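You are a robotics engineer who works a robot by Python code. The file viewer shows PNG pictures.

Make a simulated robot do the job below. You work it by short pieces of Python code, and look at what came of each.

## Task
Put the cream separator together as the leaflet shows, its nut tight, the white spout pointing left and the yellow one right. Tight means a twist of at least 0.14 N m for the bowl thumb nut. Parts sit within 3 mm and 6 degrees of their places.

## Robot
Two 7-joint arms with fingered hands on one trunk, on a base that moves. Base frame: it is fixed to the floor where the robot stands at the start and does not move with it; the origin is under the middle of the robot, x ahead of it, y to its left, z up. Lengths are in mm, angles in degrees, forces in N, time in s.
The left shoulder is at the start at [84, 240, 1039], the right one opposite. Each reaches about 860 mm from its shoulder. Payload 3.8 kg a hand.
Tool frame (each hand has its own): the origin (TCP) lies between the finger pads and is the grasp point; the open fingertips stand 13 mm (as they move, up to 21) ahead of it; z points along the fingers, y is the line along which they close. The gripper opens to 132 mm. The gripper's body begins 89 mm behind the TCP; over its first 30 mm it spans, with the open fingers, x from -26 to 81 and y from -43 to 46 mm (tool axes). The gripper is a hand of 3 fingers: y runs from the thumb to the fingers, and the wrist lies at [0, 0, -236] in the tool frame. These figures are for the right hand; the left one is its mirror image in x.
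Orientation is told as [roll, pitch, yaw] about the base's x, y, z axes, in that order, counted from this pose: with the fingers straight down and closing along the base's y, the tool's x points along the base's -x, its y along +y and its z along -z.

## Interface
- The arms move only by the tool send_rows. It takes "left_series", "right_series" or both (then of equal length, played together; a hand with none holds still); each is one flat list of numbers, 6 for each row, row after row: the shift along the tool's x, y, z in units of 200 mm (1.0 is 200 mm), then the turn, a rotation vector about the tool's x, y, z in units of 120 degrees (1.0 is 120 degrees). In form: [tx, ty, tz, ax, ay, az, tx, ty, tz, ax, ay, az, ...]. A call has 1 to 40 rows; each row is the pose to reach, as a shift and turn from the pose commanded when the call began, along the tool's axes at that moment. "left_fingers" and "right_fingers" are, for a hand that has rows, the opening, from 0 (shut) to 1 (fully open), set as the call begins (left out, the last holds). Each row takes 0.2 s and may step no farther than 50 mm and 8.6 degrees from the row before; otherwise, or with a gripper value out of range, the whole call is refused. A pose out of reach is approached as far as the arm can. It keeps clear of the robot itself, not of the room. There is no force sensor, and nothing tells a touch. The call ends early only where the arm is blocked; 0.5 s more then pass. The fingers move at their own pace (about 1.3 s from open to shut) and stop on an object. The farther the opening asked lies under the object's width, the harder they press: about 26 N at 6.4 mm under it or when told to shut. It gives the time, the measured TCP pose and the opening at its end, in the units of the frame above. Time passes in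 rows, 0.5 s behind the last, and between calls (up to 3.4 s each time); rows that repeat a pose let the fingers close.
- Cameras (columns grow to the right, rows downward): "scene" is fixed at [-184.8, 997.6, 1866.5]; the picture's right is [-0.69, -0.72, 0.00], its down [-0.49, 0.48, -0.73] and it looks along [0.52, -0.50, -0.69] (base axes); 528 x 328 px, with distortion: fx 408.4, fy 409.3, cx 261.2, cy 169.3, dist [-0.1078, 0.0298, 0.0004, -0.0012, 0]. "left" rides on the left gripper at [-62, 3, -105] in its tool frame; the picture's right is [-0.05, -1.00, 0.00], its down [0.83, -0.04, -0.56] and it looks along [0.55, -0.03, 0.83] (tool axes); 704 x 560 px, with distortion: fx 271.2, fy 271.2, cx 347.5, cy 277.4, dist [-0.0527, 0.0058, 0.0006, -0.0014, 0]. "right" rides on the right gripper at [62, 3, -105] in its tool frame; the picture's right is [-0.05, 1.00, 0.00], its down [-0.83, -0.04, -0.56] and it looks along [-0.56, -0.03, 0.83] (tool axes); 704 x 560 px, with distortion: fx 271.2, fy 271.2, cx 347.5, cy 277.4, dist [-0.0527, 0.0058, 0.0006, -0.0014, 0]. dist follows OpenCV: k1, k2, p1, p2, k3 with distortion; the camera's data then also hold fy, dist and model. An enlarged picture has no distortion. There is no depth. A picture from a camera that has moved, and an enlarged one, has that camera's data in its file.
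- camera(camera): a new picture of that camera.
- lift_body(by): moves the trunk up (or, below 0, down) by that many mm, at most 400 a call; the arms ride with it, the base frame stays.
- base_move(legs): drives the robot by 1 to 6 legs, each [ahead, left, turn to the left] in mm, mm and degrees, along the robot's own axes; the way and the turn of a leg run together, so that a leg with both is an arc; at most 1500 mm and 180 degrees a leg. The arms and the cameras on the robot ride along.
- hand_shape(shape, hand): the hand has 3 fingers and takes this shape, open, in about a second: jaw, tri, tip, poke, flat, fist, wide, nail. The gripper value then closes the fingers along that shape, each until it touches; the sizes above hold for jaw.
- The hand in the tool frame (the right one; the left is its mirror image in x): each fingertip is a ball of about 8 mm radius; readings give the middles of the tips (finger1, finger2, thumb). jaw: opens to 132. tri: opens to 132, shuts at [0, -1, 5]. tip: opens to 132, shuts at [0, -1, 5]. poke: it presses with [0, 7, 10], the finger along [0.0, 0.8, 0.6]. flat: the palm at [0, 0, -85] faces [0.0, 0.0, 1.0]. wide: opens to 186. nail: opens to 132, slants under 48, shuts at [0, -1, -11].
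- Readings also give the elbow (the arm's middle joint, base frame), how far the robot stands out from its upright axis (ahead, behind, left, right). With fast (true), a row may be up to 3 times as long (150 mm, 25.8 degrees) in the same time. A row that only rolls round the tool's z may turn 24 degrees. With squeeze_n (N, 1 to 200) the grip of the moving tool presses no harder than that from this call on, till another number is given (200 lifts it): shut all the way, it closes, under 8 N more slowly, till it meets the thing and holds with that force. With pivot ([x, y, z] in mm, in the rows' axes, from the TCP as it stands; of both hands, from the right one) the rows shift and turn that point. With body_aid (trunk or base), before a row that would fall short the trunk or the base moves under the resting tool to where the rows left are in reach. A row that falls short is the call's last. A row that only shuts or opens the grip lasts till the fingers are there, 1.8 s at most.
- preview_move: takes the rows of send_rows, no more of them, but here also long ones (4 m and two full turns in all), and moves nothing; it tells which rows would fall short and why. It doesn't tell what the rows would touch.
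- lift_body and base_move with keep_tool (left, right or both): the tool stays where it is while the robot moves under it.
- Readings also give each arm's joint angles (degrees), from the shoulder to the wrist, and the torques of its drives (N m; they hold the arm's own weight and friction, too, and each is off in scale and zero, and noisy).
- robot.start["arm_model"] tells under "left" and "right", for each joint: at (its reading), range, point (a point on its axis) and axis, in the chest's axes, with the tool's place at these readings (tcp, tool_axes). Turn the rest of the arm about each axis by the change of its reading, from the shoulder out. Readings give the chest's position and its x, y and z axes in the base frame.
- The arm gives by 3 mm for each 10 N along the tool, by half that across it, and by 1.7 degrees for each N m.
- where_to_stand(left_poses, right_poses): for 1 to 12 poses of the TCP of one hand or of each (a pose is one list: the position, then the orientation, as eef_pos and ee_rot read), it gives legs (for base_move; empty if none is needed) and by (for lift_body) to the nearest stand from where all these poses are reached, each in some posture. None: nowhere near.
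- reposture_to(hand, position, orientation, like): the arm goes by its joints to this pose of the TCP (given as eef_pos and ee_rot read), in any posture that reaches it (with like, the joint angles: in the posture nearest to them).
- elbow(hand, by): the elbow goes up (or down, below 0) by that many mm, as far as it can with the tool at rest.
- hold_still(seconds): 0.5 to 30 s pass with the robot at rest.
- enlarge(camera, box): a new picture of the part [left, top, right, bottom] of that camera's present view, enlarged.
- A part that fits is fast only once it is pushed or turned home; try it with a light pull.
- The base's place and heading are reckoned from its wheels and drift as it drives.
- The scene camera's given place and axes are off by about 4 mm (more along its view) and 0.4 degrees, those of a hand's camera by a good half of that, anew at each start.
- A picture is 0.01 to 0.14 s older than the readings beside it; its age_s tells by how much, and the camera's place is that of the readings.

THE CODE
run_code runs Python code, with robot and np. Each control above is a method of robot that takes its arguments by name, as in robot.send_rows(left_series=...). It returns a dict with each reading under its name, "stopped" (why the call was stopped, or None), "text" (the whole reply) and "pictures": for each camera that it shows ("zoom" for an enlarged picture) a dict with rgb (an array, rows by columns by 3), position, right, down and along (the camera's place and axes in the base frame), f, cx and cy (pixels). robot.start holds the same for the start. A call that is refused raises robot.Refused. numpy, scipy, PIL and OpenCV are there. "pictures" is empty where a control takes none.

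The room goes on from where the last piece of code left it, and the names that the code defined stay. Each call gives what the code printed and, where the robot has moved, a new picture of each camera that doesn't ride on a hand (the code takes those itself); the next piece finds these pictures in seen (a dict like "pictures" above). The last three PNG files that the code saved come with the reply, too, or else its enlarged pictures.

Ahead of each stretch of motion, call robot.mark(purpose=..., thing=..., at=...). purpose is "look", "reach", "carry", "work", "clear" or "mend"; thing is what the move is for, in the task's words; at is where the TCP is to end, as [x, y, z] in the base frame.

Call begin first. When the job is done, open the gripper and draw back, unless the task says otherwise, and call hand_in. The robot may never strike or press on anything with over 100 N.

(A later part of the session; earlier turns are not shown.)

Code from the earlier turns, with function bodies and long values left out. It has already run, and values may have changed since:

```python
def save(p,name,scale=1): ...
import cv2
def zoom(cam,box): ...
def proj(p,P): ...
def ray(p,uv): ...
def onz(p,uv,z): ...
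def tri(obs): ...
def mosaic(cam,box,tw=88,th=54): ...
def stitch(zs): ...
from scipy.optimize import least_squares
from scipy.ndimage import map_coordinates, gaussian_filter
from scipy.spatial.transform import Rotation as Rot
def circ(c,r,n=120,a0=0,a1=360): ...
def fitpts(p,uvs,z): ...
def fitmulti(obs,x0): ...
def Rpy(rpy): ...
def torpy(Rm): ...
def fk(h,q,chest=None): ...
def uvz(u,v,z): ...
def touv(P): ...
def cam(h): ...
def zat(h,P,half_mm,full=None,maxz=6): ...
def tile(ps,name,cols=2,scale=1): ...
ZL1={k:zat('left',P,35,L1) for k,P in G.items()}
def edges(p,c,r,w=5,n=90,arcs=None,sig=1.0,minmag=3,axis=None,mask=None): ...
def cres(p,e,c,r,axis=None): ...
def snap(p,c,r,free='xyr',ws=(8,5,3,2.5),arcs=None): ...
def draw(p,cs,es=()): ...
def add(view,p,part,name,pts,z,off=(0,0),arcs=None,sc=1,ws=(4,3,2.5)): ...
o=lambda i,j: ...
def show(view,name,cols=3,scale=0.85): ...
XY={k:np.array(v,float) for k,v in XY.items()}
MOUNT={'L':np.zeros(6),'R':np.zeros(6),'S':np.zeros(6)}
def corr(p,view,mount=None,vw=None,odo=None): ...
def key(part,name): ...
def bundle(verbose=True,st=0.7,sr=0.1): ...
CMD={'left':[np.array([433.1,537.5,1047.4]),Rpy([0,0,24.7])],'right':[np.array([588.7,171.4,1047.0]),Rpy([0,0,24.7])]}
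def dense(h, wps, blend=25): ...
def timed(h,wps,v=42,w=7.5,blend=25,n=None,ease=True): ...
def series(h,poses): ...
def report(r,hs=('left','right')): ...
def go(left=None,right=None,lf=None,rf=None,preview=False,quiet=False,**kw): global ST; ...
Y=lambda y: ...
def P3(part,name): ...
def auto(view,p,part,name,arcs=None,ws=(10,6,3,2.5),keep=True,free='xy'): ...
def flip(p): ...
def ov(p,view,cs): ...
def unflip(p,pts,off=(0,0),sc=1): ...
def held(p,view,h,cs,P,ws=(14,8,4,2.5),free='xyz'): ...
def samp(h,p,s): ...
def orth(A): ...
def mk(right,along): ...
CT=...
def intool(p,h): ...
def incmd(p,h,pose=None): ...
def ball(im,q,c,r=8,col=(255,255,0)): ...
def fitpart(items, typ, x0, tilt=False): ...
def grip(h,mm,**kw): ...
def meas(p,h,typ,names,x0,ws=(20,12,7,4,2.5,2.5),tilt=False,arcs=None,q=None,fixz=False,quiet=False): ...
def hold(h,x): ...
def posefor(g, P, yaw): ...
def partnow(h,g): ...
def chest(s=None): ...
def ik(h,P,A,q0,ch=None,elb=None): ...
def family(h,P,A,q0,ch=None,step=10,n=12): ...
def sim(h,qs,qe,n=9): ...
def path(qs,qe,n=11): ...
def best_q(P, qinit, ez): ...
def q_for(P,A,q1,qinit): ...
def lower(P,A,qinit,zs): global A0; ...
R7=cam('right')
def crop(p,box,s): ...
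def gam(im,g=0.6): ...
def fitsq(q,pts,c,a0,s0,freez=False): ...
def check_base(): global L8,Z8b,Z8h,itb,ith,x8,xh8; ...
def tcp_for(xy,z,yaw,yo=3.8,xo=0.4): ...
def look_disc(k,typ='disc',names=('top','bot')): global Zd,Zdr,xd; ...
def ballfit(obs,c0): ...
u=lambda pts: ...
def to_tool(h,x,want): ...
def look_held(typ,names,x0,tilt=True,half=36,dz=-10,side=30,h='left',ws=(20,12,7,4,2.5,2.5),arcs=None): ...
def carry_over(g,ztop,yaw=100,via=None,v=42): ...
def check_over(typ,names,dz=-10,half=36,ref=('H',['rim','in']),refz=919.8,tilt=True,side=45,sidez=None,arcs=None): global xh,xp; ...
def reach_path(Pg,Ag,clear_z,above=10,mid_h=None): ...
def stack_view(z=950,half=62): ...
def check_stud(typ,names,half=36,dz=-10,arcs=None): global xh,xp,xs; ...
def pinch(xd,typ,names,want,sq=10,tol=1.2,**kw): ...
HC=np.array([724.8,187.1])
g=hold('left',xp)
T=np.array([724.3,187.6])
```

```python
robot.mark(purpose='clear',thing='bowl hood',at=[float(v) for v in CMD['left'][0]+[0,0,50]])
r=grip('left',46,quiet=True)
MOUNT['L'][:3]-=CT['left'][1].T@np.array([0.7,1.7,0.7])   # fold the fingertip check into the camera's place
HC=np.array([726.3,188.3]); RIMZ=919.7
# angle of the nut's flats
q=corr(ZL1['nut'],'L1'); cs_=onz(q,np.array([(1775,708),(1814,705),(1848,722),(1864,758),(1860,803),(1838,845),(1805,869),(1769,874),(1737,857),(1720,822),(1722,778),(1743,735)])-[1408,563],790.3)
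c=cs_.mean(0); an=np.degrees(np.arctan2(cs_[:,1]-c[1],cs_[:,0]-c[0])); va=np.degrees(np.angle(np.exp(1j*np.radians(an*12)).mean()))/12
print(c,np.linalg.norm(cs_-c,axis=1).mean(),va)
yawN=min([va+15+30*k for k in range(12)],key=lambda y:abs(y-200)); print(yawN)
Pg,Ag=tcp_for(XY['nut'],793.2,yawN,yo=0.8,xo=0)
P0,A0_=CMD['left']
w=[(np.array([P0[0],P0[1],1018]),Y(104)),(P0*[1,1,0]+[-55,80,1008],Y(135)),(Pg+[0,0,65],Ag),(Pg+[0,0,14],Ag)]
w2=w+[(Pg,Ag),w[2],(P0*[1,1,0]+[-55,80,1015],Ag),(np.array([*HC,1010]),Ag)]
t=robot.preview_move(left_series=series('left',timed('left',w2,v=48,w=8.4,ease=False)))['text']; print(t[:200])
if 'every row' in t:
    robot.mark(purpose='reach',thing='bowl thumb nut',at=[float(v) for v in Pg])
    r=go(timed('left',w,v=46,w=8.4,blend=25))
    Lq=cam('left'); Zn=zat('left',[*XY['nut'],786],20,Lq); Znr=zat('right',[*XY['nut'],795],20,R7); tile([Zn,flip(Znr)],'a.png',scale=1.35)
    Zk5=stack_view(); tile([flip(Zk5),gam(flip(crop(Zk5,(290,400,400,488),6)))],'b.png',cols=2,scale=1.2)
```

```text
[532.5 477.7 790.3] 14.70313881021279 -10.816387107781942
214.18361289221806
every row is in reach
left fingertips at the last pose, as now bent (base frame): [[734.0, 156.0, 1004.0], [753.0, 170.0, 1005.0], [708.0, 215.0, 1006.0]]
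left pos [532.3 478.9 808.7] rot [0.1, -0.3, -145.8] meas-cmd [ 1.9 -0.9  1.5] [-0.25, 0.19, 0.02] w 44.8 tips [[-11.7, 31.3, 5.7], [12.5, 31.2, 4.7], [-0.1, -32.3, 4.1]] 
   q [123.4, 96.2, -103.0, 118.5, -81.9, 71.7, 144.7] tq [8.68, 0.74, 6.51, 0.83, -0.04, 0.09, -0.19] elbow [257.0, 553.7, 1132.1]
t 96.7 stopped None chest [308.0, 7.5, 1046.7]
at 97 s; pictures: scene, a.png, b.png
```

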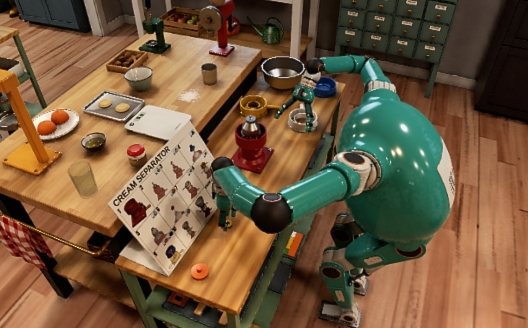

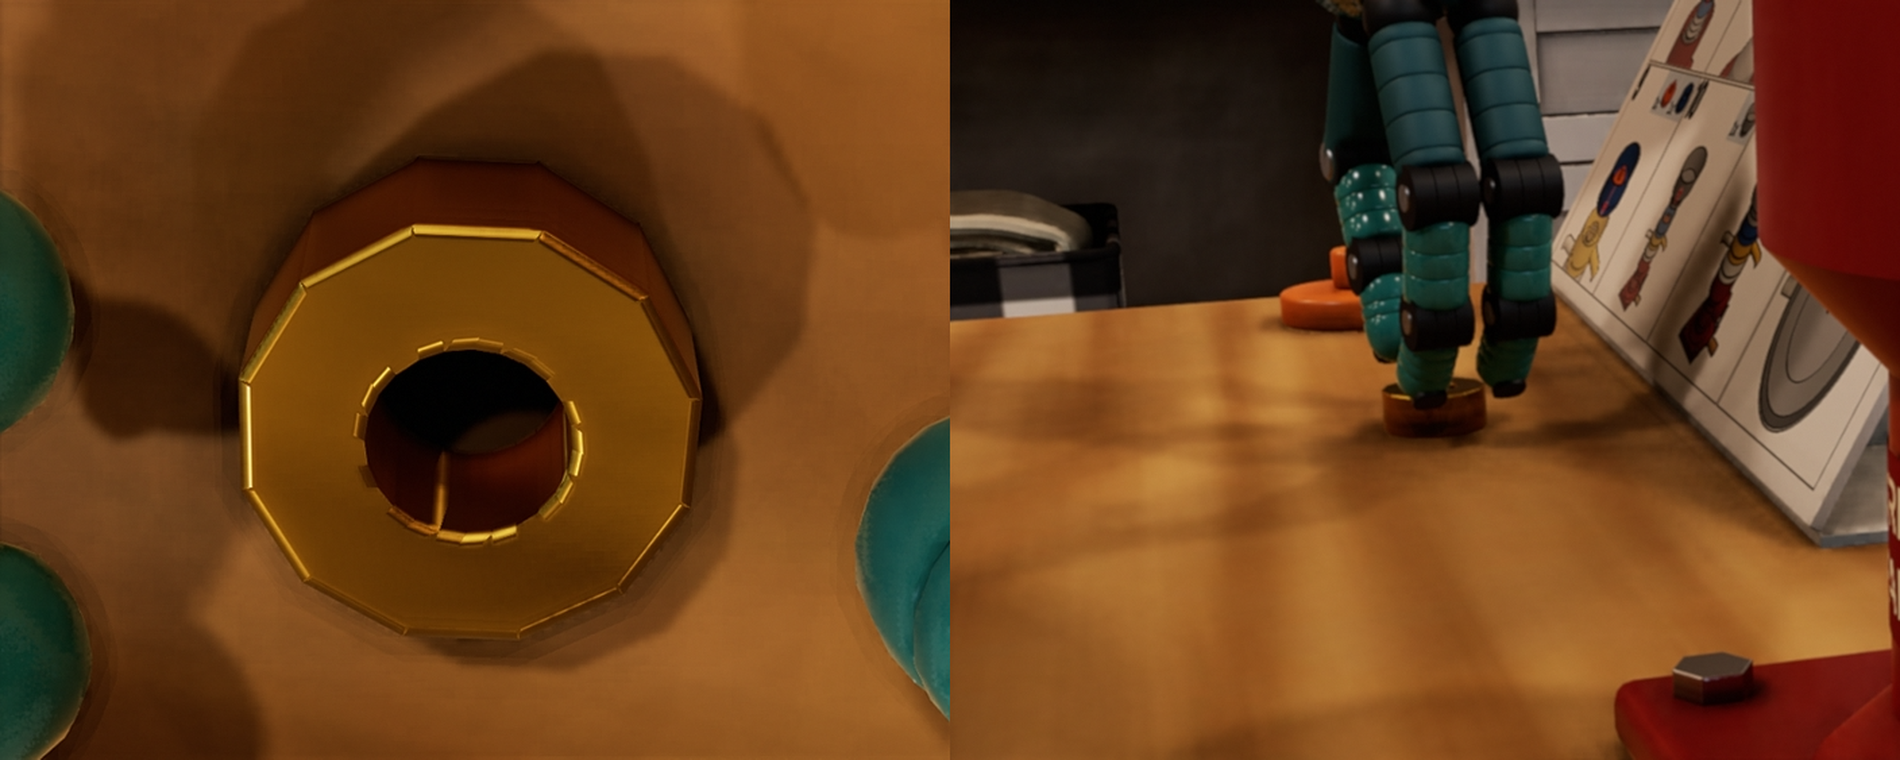

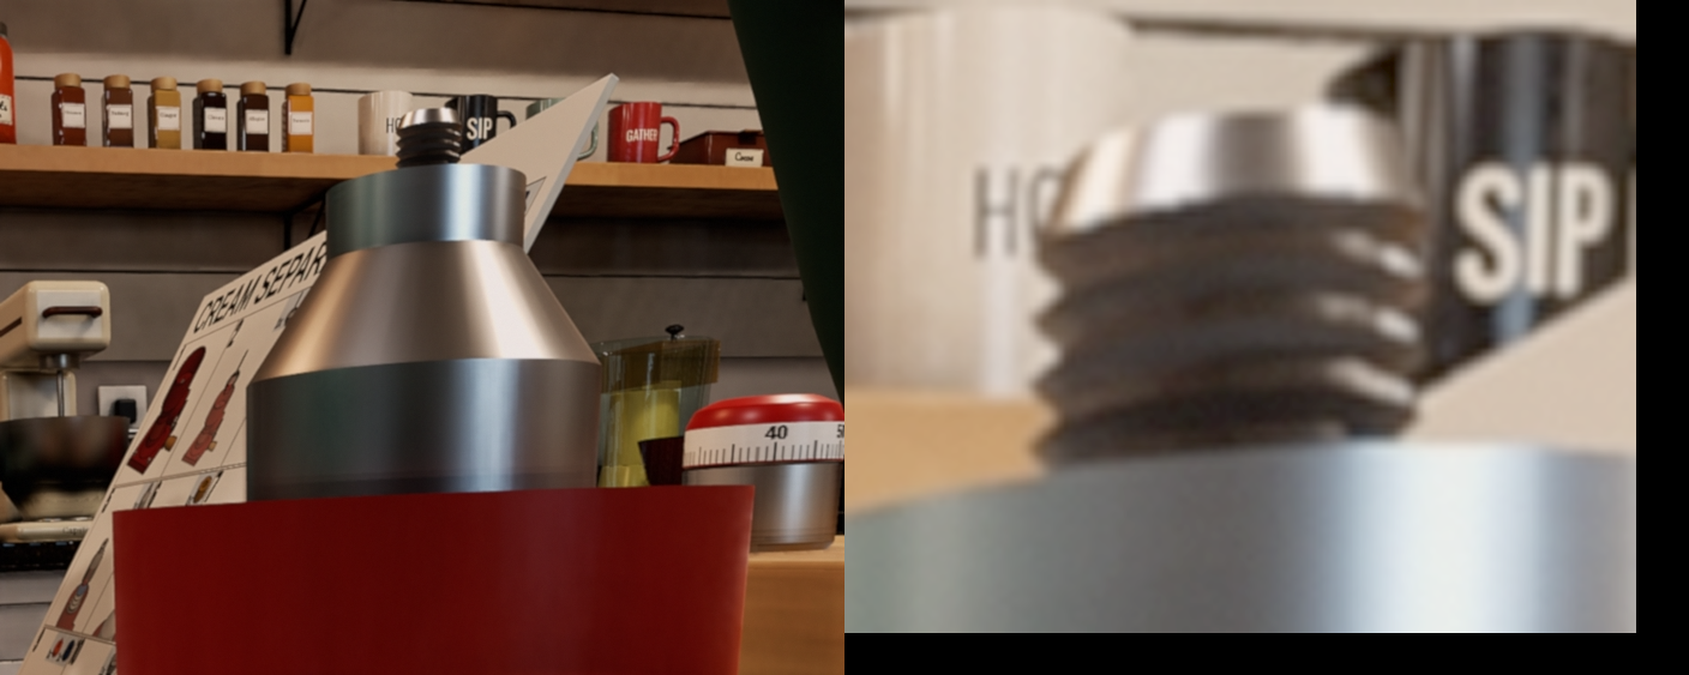

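```python
ql=incmd(Zn,'left')
top=np.array([(412,226),(542,231),(650,294),(701,398),(692,506),(622,594),(520,638),(404,634),(302,583),(243,489),(240,381),(301,284)])/1.35
bot=np.array([(417,156),(541,162),(640,224),(312,213)])/1.35
def poly(x,R_,dz=0):
    an=np.radians(x[3]+30*np.arange(12)); P=np.c_[R_*np.cos(an),R_*np.sin(an),np.full(12,dz)]
    if len(x)>4: P=P@Rot.from_rotvec(np.radians([x[4],x[5],0])).as_matrix().T
    return P+np.array(x[:3])
def near(uv,pts): return np.concatenate([uv[np.argmin(np.linalg.norm(uv-p,axis=1))]-p for p in pts])
for zb in (777.0,778.4):
    s=least_squares(lambda x:np.concatenate([near(proj(ql,poly(x[:4],x[4])),top),near(proj(ql,poly([x[0],x[1],zb,x[3]],x[4])),bot)]),[531,479,790,-10.8,14.7]); print(zb,np.round(s.x,2),np.abs(s.fun).max())
hole=np.array([(365,440),(470,349),(567,440),(470,531),(395,372),(540,508)])/1.35; print(fitpts(ql,hole,s.x[2]))
# size from the first, far views
print(np.linalg.norm(cs_-c,axis=1).mean())
```

```text
777.0 [532.1 480.6 788.7 -10.1  15.3] 1.4318366332659878
778.4 [531.5 480.2 790.  -10.1  15.2] 1.4318368344251837
(array([531.5, 480. , 790. ]), np.float64(6.571048530090953), np.float64(0.10259685129730416))
14.70313881021279
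at 97 s; pictures: none, as the robot has not moved
```

```python
NR=15.2
def nutfit(p,x0,h='left',tilt=False,ws=(14,8,4,3),fixz=False,q=None,R_=None):
    q=q or incmd(p,h); R_=R_ or NR; im=p['rgb'].astype(float); ch_=gaussian_filter(np.sqrt(im[...,1])*16,1.0); teal=(im[...,1]>im[...,0]*1.05)
    x=np.array(list(x0)[:4]+((list(x0)[4:6] or [0,0]) if tilt else []),float); ts=np.array([.2,.35,.5,.65,.8]); H,W=ch_.shape
    def pts(x):
        V_=poly(x,R_); a=proj(q,V_); b=np.roll(a,-1,0); P=(a[:,None]*(1-ts[:,None])+b[:,None]*ts[:,None]).reshape(-1,2)
        t=np.repeat(b-a,len(ts),0); t/=np.linalg.norm(t,axis=1)[:,None]; n=np.c_[t[:,1],-t[:,0]]; n*=np.sign(((P-a.mean(0))*n).sum(1))[:,None]; return P,n
    for k,w in enumerate(ws):
        P,n=pts(x); s_=np.arange(-w-1,w+1.01,.25); E=[]; I=[]
        for i in range(len(P)):
            u_=P[i]+s_[:,None]*n[i]
            if u_.min()<1 or u_[:,0].max()>W-2 or u_[:,1].max()>H-2 or teal[u_[:,1].astype(int),u_[:,0].astype(int)].any(): continue
            pr=map_coordinates(ch_,[u_[:,1],u_[:,0]],order=1); gr=pr[:-4]-pr[4:]; j=np.argmax(gr*np.exp(-.5*(s_[2:-2]/w)**2))
            if gr[j]>3 and 0<j<len(gr)-1: E.append(u_[j+2]); I.append(i)
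        E=np.array(E); idx=[i for i in range(len(x)) if not(i==2 and (fixz or k==0)) and not(i>3 and k<2)]
        def f(y):
            xx=x.copy(); xx[idx]=y; P,n=pts(xx); return ((E-P[I])*n[I]).sum(1)
        s=least_squares(f,x[idx],loss='cauchy',f_scale=max(.7,w/6)); x[idx]=s.x
    out=np.ascontiguousarray(p['rgb']).copy()
    for e in E: cv2.circle(out,(int(e[0]*16),int(e[1]*16)),18,(255,0,255),-1,cv2.LINE_AA,4)
    for e in proj(q,poly(x,R_)): cv2.circle(out,(int(e[0]*16),int(e[1]*16)),30,(0,255,0),-1,cv2.LINE_AA,4)
    print('nut',np.round(x,2).tolist(),'inl',int((np.abs(s.fun)<1.2).sum()),'/',len(E),'in tool',np.round(CMD[h][1].T@(x[:3]-CMD[h][0]),2).tolist())
    return x,out
xn,im0=nutfit(Zn,[531.5,480.2,790,-10.1])
Pg,Ag=tcp_for([531.2,479.8],792.8,yawN,yo=0.8,xo=0)
r=go([(Pg+[0,0,4],Ag),(Pg,Ag)])
Zn=zat('left',[*XY['nut'],786],20); Znr=zat('right',[*XY['nut'],795],20,R7)
xn,im=nutfit(Zn,xn); tile([im0,im,flip(crop(Znr,(220,190,480,398),2.7))],'a.png',cols=3,scale=0.9)
```

```text
nut [532.27, 480.62, 787.63, -9.95] inl 40 / 57 in tool [2.0, 0.32, 19.57]
left pos [531.3 480.5 795.2] rot [0.2, -0.2, -145.9] meas-cmd [0.5 0.  2.4] [-0.28, 0.05, -0.08] w 45.4 tips [[-12.3, 31.4, 5.1], [12.5, 31.2, 4.7], [-0.1, -32.3, 4.1]] 
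   q [121.7, 95.8, -103.5, 118.4, -83.2, 69.8, 144.9] tq [7.33, 1.32, 5.75, 0.83, -0.06, 0.06, -0.17] elbow [258.6, 554.4, 1129.4]
t 97.4 stopped None chest [307.9, 7.3, 1046.7]
nut [533.26, 479.85, 786.87, -10.7] inl 40 / 56 in tool [1.73, 1.92, 5.93]
at 97 s; pictures: scene, a.png
```

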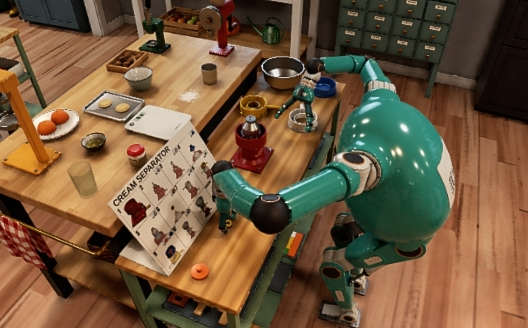

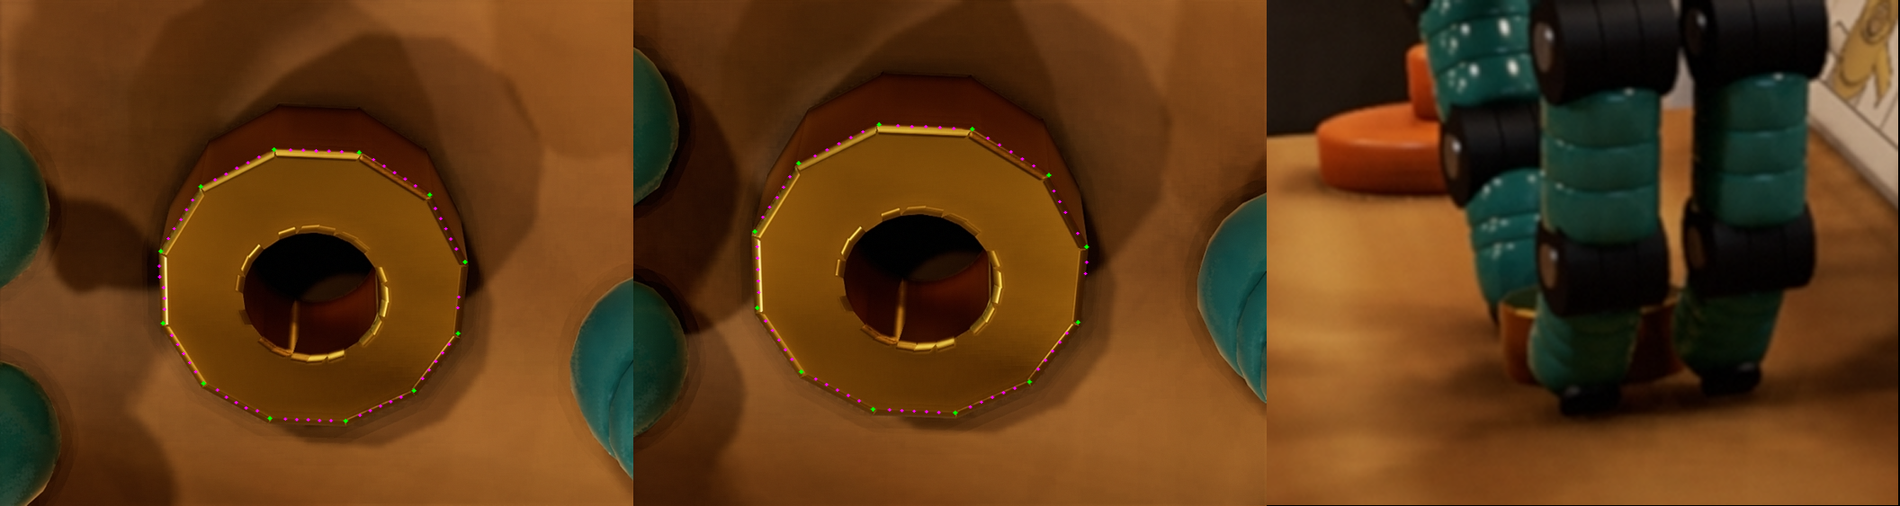

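```python
Pg=CMD['left'][0]+[0,0,-1.6]+Ag@np.array([0.3,0.6,0]); r=go([(Pg,Ag)],quiet=True)
r=grip('left',0,squeeze_n=12)
Zn=zat('left',[*XY['nut'],786],24); Znr=zat('right',[*XY['nut'],795],20,R7)
NR=15.0; xn,im=nutfit(Zn,[532,480,789,-10.5]); tile([im,flip(crop(Znr,(220,190,480,398),2.7))],'a.png',scale=1.3)
```

```text
left pos [530.6 480.3 795.2] rot [-0.1, -0.1, -145.9] meas-cmd [-0.7  0.2  4. ] [0.03, 0.14, -0.08] w 35.2 tips [[-12.5, 23.5, 4.9], [12.2, 23.8, 4.8], [-0.4, -27.4, 3.9]] 
   q [121.6, 95.5, -103.4, 118.2, -83.5, 69.9, 145.1] tq [7.05, -0.89, 4.56, 1.68, 0.27, -0.49, -0.11] elbow [259.4, 556.8, 1132.0]
t 98.6 stopped None chest [307.1, 7.6, 1047.5]
nut [533.64, 479.71, 784.46, -10.4] inl 46 / 60 in tool [1.66, 1.64, 6.74]
at 99 s; pictures: scene, a.png
```

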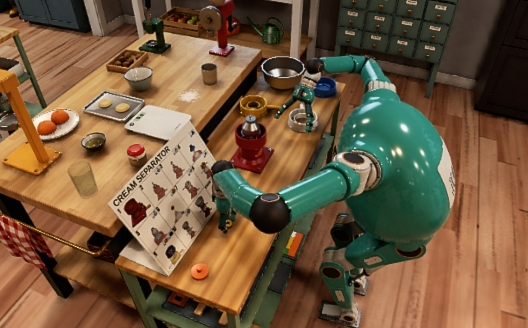

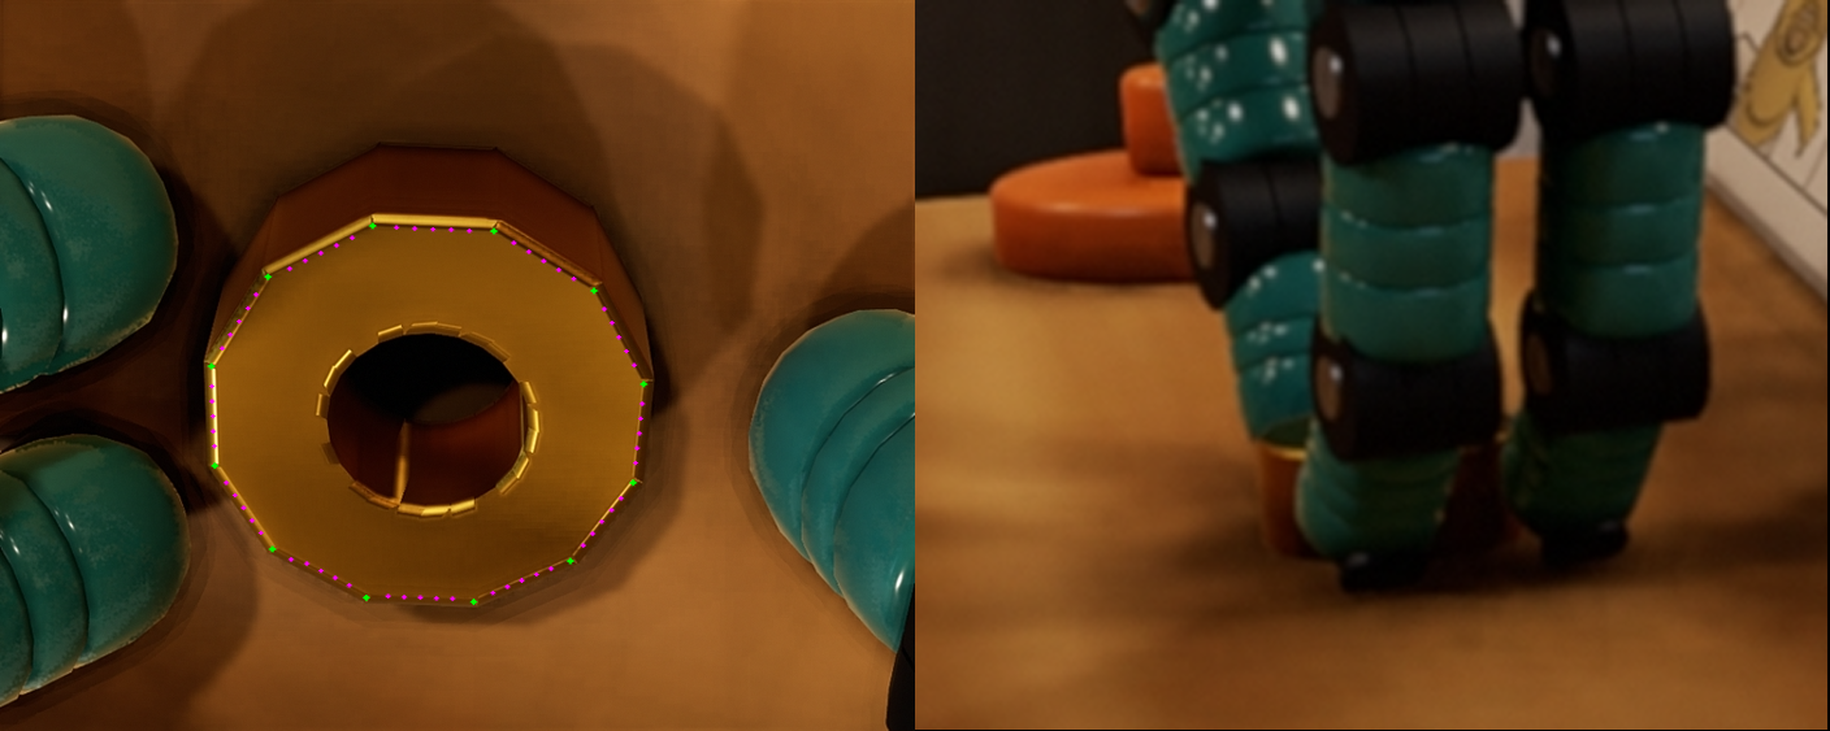

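```python
P0,A0_=CMD['left']
At=A0_@Rot.from_rotvec(np.radians([-2,0,0])).as_matrix()
print('thumb/finger height change',(At@[0,-23,4]-A0_@[0,-23,4])[2],(At@[0,20,5]-A0_@[0,20,5])[2])
Pg=np.array([P0[0],P0[1],793.6])
robot.mark(purpose='reach',thing='bowl thumb nut',at=[float(v) for v in Pg])
r=go([(Pg,At)]*3,lf=0,squeeze_n=10)
Zn=zat('left',[*XY['nut'],786],26); Znr=zat('right',[*XY['nut'],795],20,R7)
tile([Zn,flip(crop(Znr,(220,190,480,398),2.7))],'a.png',scale=1.3)
```

```text
thumb/finger height change -0.8002517322339049 0.7010357989545408
left pos [530.7 480.  795.6] rot [1.6, 0.2, -145.9] meas-cmd [-0.6 -0.1  2. ] [0.44, 0.06, -0.08] w 22.3 tips [[-11.8, 16.9, 5.1], [11.9, 17.4, 5.2], [0.0, -21.0, 3.9]] 
   q [121.2, 96.6, -103.1, 118.3, -82.6, 68.5, 143.8] tq [7.44, 1.11, 5.97, 0.98, 0.19, -0.29, -0.15] elbow [257.5, 554.1, 1131.1]
t 99.7 stopped None chest [308.9, 6.9, 1047.6]
at 100 s; pictures: scene, a.png
```

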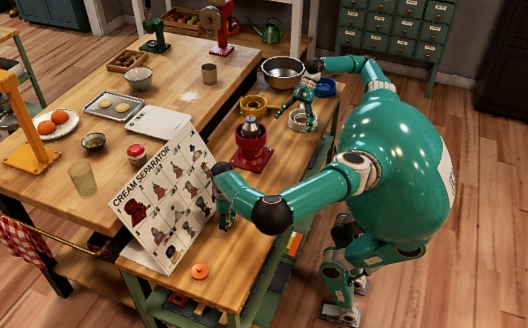

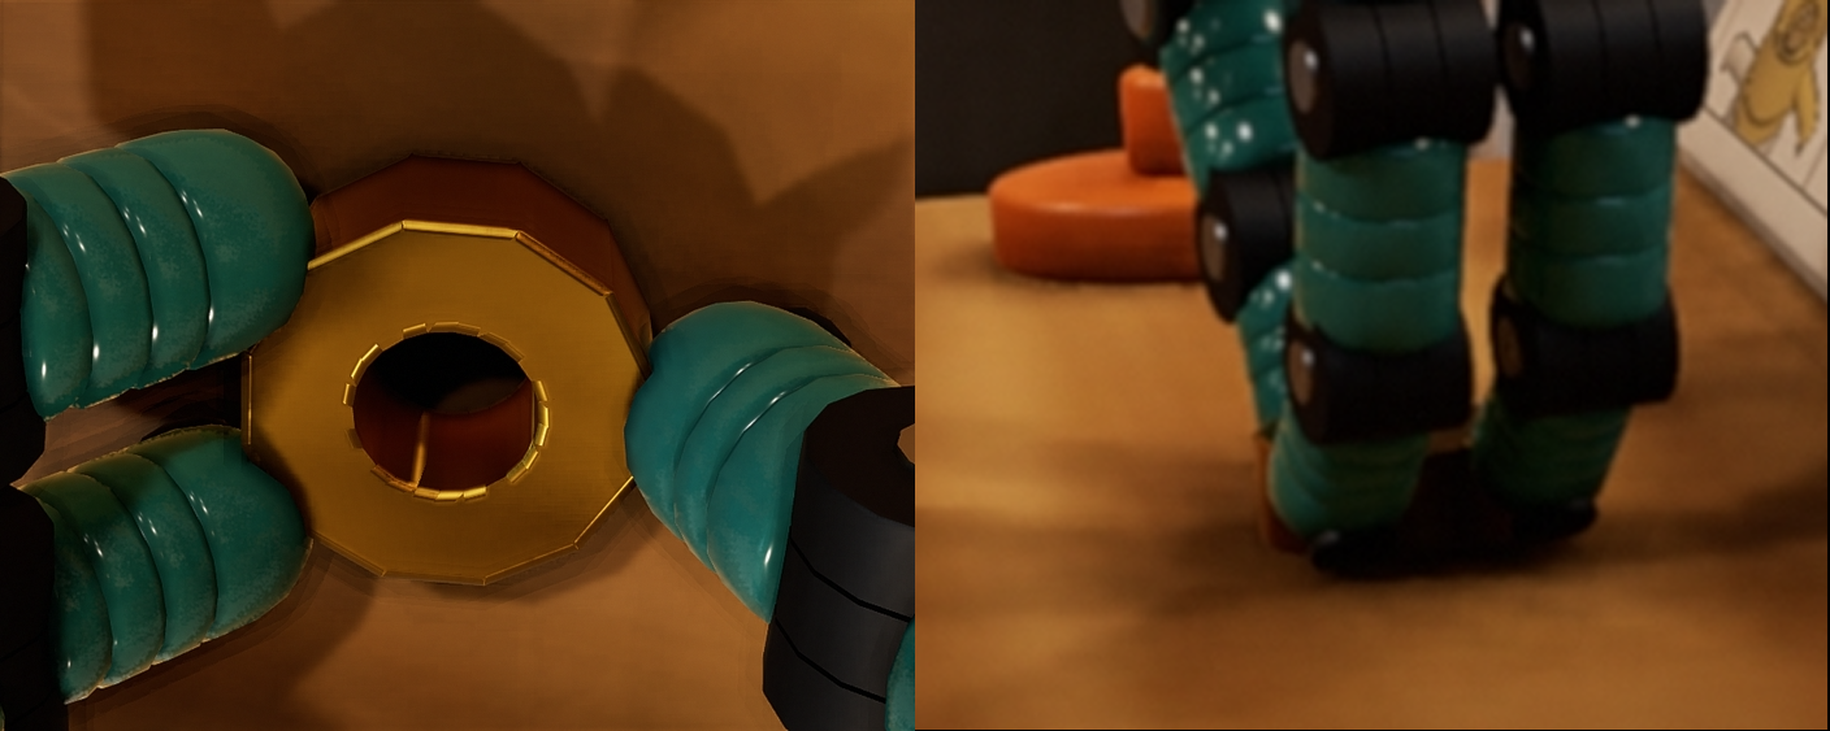

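```python
robot.mark(purpose='carry',thing='bowl thumb nut',at=[float(HC[0]),float(HC[1]),1000])
P0,A0_=CMD['left']
r=go([(P0+[0,0,5],A0_),(P0+[0,0,13],A0_),(P0+[0,0,21],A0_)])
Pn=CMD['left'][0]+CMD['left'][1]@np.array([0,1,7]); Zn=zat('left',Pn,22); Znr=zat('right',Pn,20,R7)
tile([Zn,flip(crop(Znr,(220,190,480,398),2.7))],'a.png',scale=1.3)
```

```text
left pos [531.9 480.6 814.9] rot [2.0, 0.2, -145.9] meas-cmd [0.6 0.5 0.3] [0.11, -0.17, -0.08] w 22.1 tips [[-11.8, 16.9, 5.1], [11.9, 17.4, 5.2], [0.0, -21.0, 3.9]] 
   q [122.9, 98.0, -101.3, 118.5, -80.6, 71.5, 143.1] tq [8.48, 0.09, 6.63, 0.46, 0.08, 0.12, -0.16] elbow [244.9, 553.4, 1135.2]
t 100.7 stopped None chest [308.9, 6.8, 1047.6]
at 101 s; pictures: scene, a.png
```

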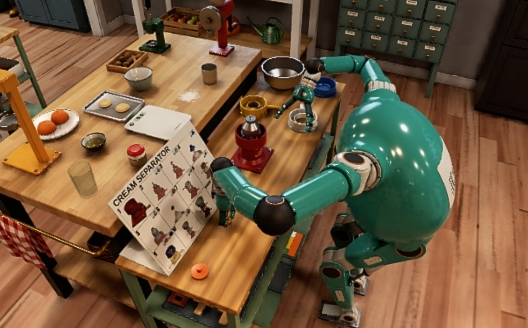

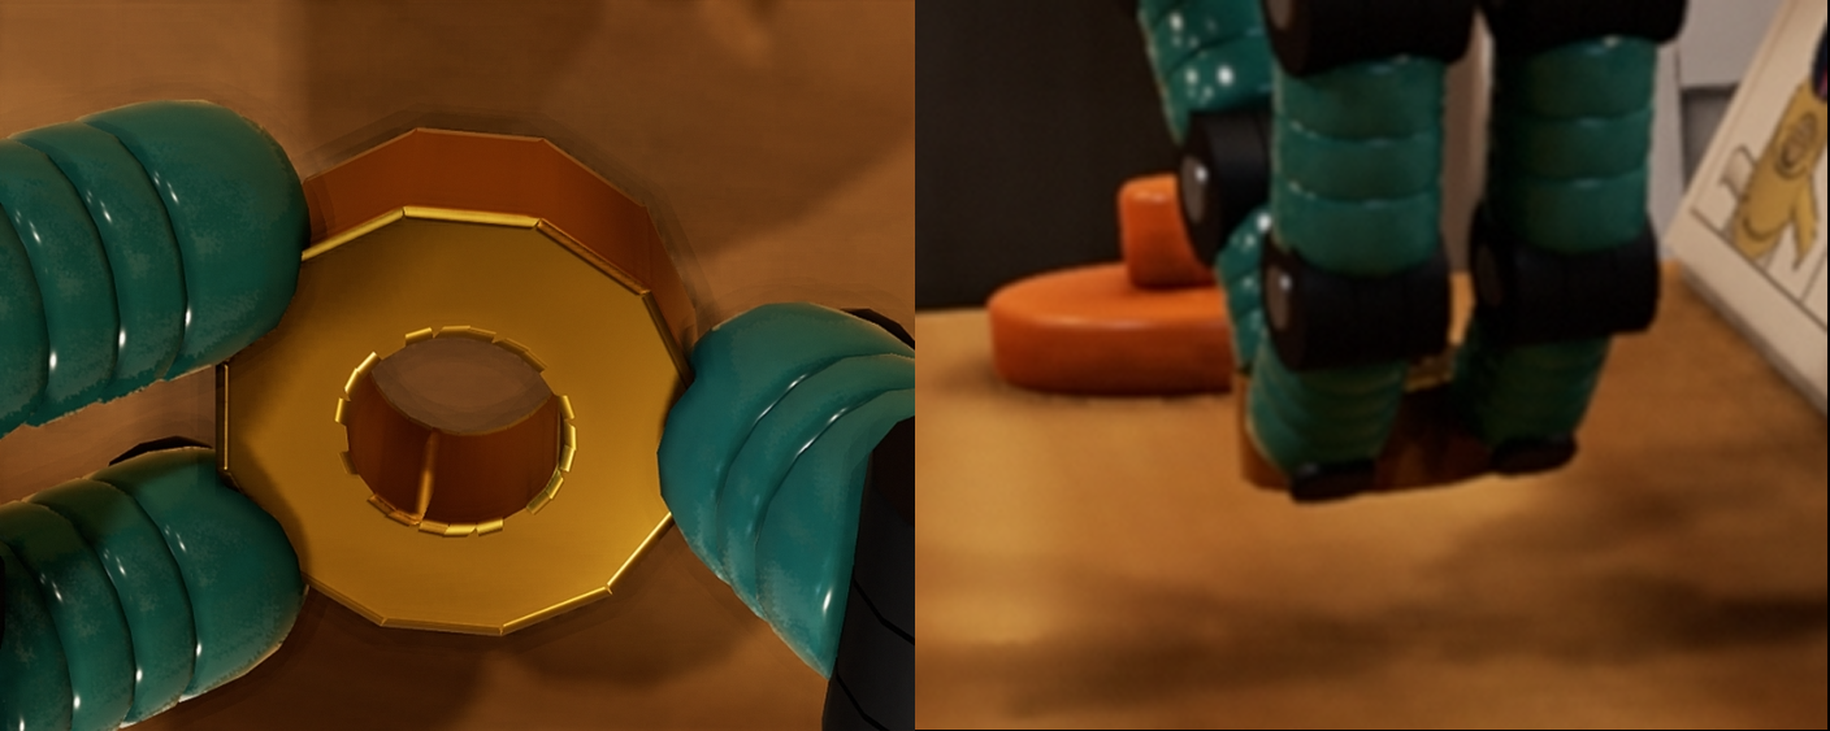

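```python
def nutman(p,top,bot,x0,sc=1.3,R_=15.25,off=(0,0)):
    q=incmd(p,'left'); top=np.array(top)/sc-off; bot=np.array(bot)/sc-off
    s=least_squares(lambda x:np.concatenate([near(proj(q,poly(x,R_)),top),near(proj(q,poly(x,R_,-11.7)),bot)]),x0)
    print('nut',np.round(s.x,2).tolist(),'err',np.abs(s.fun).max().round(2),'in tool',np.round(CMD['left'][1].T@(s.x[:3]-CMD['left'][0]),2).tolist()); return s.x
xn=nutman(Zn,[(404,207),(540,219),(649,287),(611,596),(502,635),(381,628),(218,472),(217,364)],[(416,127),(545,138),(648,204)],[*Pn,-10.5,0,0])
g=hold('left',[*xn[:3],xn[4],xn[5]]); print(g)
yawS=205
x=partnow('left',g); d=np.array([*HC,0])-x[:3]*[1,1,0]; D=np.linalg.norm(d); mid=np.array([*HC,1018])-d/D*85
pl=timed('left',[posefor(g,x[:3]+[0,0,40],yawN),posefor(g,mid,yawS),posefor(g,[*HC,1012],yawS)],v=42,blend=35)
if 'every row' in go(pl,preview=True)['text']:
    r=go(pl)
    Lq=cam('left'); Pn=partnow('left',g)[:3]; Zn=zat('left',Pn-[0,0,8],24,Lq); Znr=zat('right',Pn-[0,0,15],20,R7)
    Zh=zat('left',[*HC,RIMZ],72,Lq); xh,im2,_=meas(Zh,'left','H',['rim','in'],[*HC,RIMZ],ws=(14,8,5,3,2.5))
    Zo=zat('left',[*HC,965],40,Lq); xo,im3,_=meas(Zo,'left','hood',['top','sh'],[*HC,RIMZ+55.3],tilt=True)
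    tile([Zn,flip(Znr),im2,im3],'a.png',scale=1.3)
```

```text
nut [531.81, 480.15, 810.67, -11.68, -0.4, 0.36] err 3.23 in tool [0.4, 0.12, 3.94]
(array([0.4, 0.1, 3.9]), array([ 0.,  0., -1.]))
13 rows: every row is in reach
left fingertips at the last pose, as now bent (base frame): [[722.0, 168.0, 1011.0], [744.0, 178.0, 1012.0], [717.0, 208.0, 1011.0]]
left pos [ 724.4  189.  1017. ] rot [1.8, 0.5, -155.0] meas-cmd [-1.4  0.7  1.1] [0.06, 0.05, -0.01] w 22.0 tips [[-11.8, 16.9, 5.1], [11.9, 17.4, 5.2], [0.0, -21.0, 3.9]] 
   q [147.4, 43.4, -89.6, 82.4, -59.3, 90.1, 159.3] tq [14.78, 3.47, 6.51, -0.81, -0.11, -0.02, -0.07] elbow [490.2, 381.9, 1228.0]
t 103.7 stopped None chest [309.1, 6.9, 1047.6]
H ['rim', 'in'] at [727.77, 187.74, 919.18] inliers 106 / 129 in tool [0.66, -1.79, 96.75]
hood ['top', 'sh'] at [727.25, 187.15, 974.67, -0.04, -0.15] inliers 114 / 124 in tool [0.44, 0.33, 41.3]
at 104 s; pictures: scene, a.png
```

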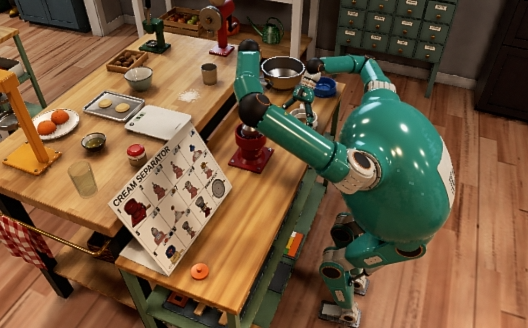

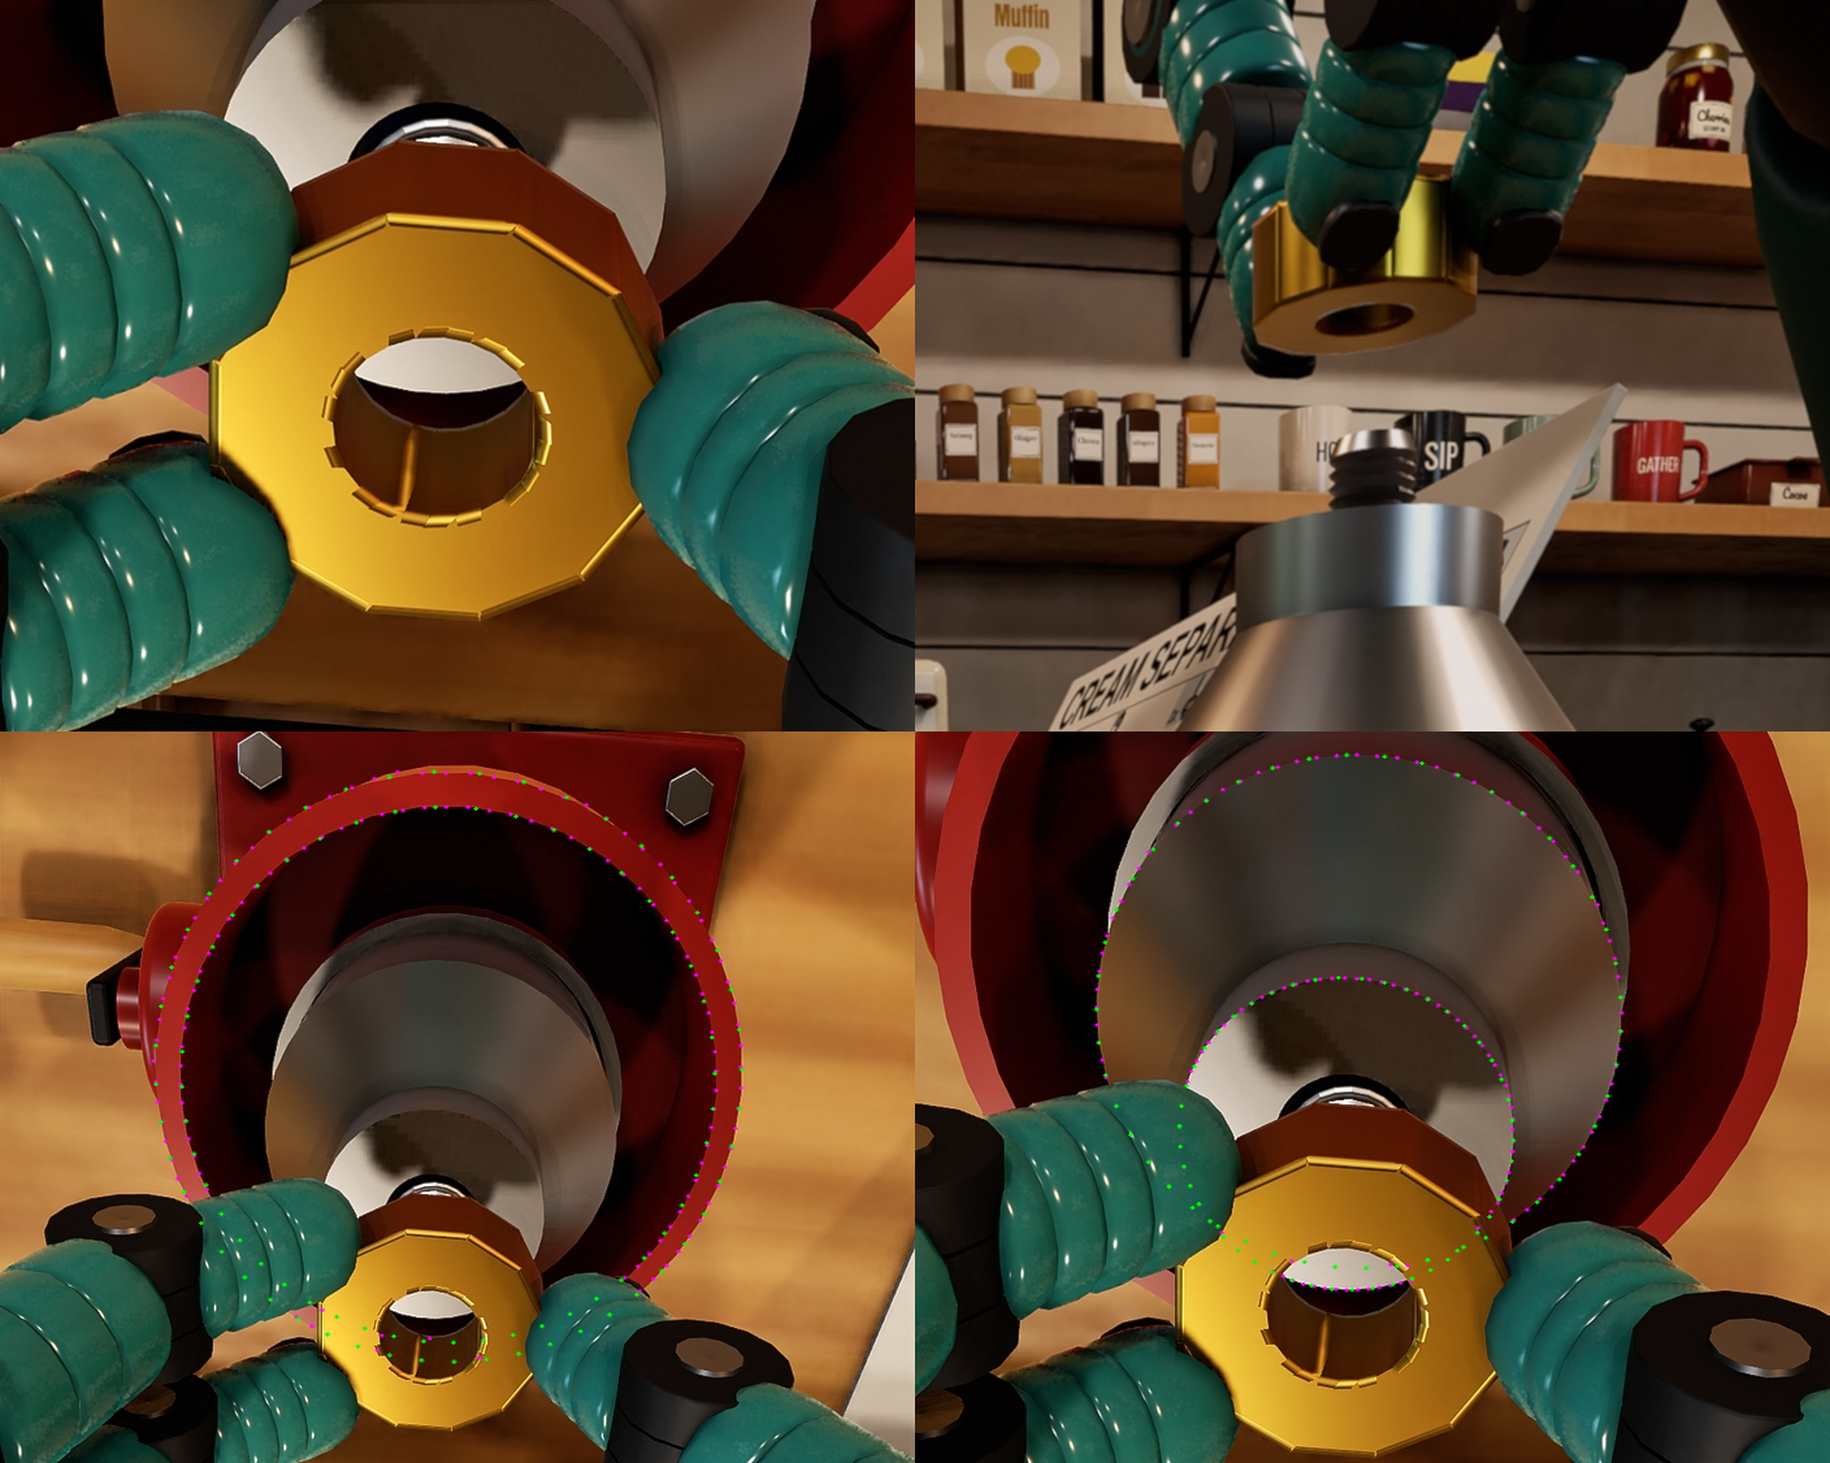

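```python
xn=nutman(Zn,[(387,213),(517,224),(621,287),(584,581),(481,619),(365,611),(209,463),(208,361)],[(398,140),(522,150),(618,213)],[*Pn,-20.5,0,0])
g=hold('left',[*xn[:3],xn[4],xn[5]]); print(np.round(g[0],2),np.round(g[1],3))
T=np.array([727.0,187.6])
r=go([posefor(g,[*T,z],yawS) for z in (1006,1000)])
def nutlook(name='a.png'):
    global Zn,xo,Znr
    Lq=cam('left'); Pn=partnow('left',g)[:3]; Zn=zat('left',Pn-[0,0,6],24,Lq); Znr=zat('right',[*HC,988],15,R7)
    Zo=zat('left',[*HC,965],40,Lq); xo,im3,_=meas(Zo,'left','hood',['top','sh'],[*T,RIMZ+55.3],tilt=True)
    print('nut(cmd) - hood top',np.round(Pn-xo[:3],2).tolist())
    tile([Zn,flip(crop(Znr,(176,141,528,422),2))],name,scale=1.3)
nutlook()
```

```text
nut [726.42, 188.49, 1011.79, -20.91, 0.25, -0.46] err 3.15 in tool [0.59, -0.01, 4.15]
[ 0.6 -0.   4.2] [-0.  0. -1.]
left pos [ 725.4  187.4 1004.6] rot [2.1, 0.1, -155.1] meas-cmd [-1.  -0.1  0.5] [-0.13, -0.18, -0.1] w 22.4 tips [[-11.8, 16.9, 5.1], [11.9, 17.4, 5.2], [0.0, -21.0, 3.9]] 
   q [146.4, 43.3, -89.8, 83.0, -59.7, 89.0, 159.5] tq [14.38, 2.61, 6.47, -1.28, -0.06, 0.09, -0.14] elbow [491.9, 386.6, 1222.9]
t 104.5 stopped None chest [309.0, 6.9, 1047.7]
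hood ['top', 'sh'] at [727.03, 187.64, 974.06, 0.13, 0.06] inliers 93 / 102 in tool [0.63, -0.9, 30.07]
nut(cmd) - hood top [-0.03, -0.04, 25.94]
at 105 s; pictures: scene, a.png
```

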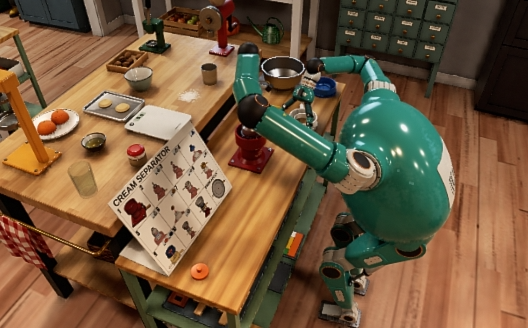

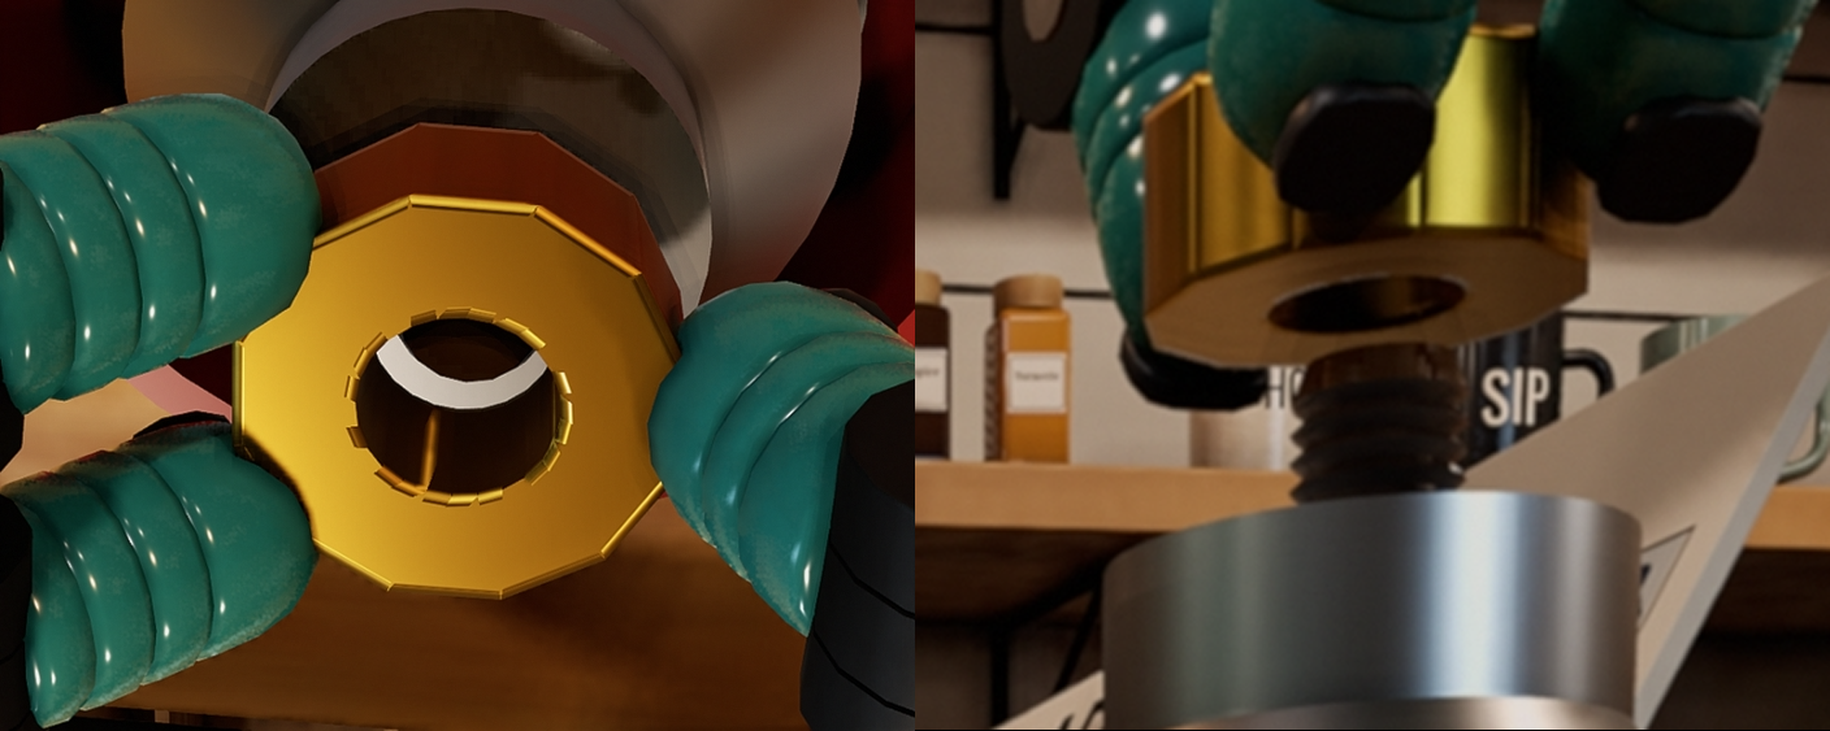

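```python
g=(np.array([-0.35,0,2.8]),g[1]); print(partnow('left',g))
r=go([posefor(g,[*T,z],yawS) for z in (1000,997,994.5,993)])
nutlook()
```

```text
[ 726.1  187.2 1001.3   -0.    -0. ]
left pos [727.4 188.3 996.1] rot [2.2, 0.1, -155.1] meas-cmd [0.1 0.5 0.3] [-0.22, -0.22, -0.1] w 22.4 tips [[-11.8, 16.9, 5.1], [11.9, 17.4, 5.2], [0.0, -21.0, 3.9]] 
   q [145.6, 43.3, -90.1, 83.5, -60.2, 88.1, 159.6] tq [14.18, 2.42, 6.28, -1.22, -0.17, 0.06, -0.17] elbow [495.9, 388.1, 1218.0]
t 105.6 stopped None chest [308.9, 6.9, 1047.7]
hood ['top', 'sh'] at [726.6, 187.21, 973.89, 0.09, 0.23] inliers 90 / 104 in tool [-0.87, -0.46, 21.91]
nut(cmd) - hood top [0.4, 0.39, 19.11]
at 106 s; pictures: scene, a.png
```

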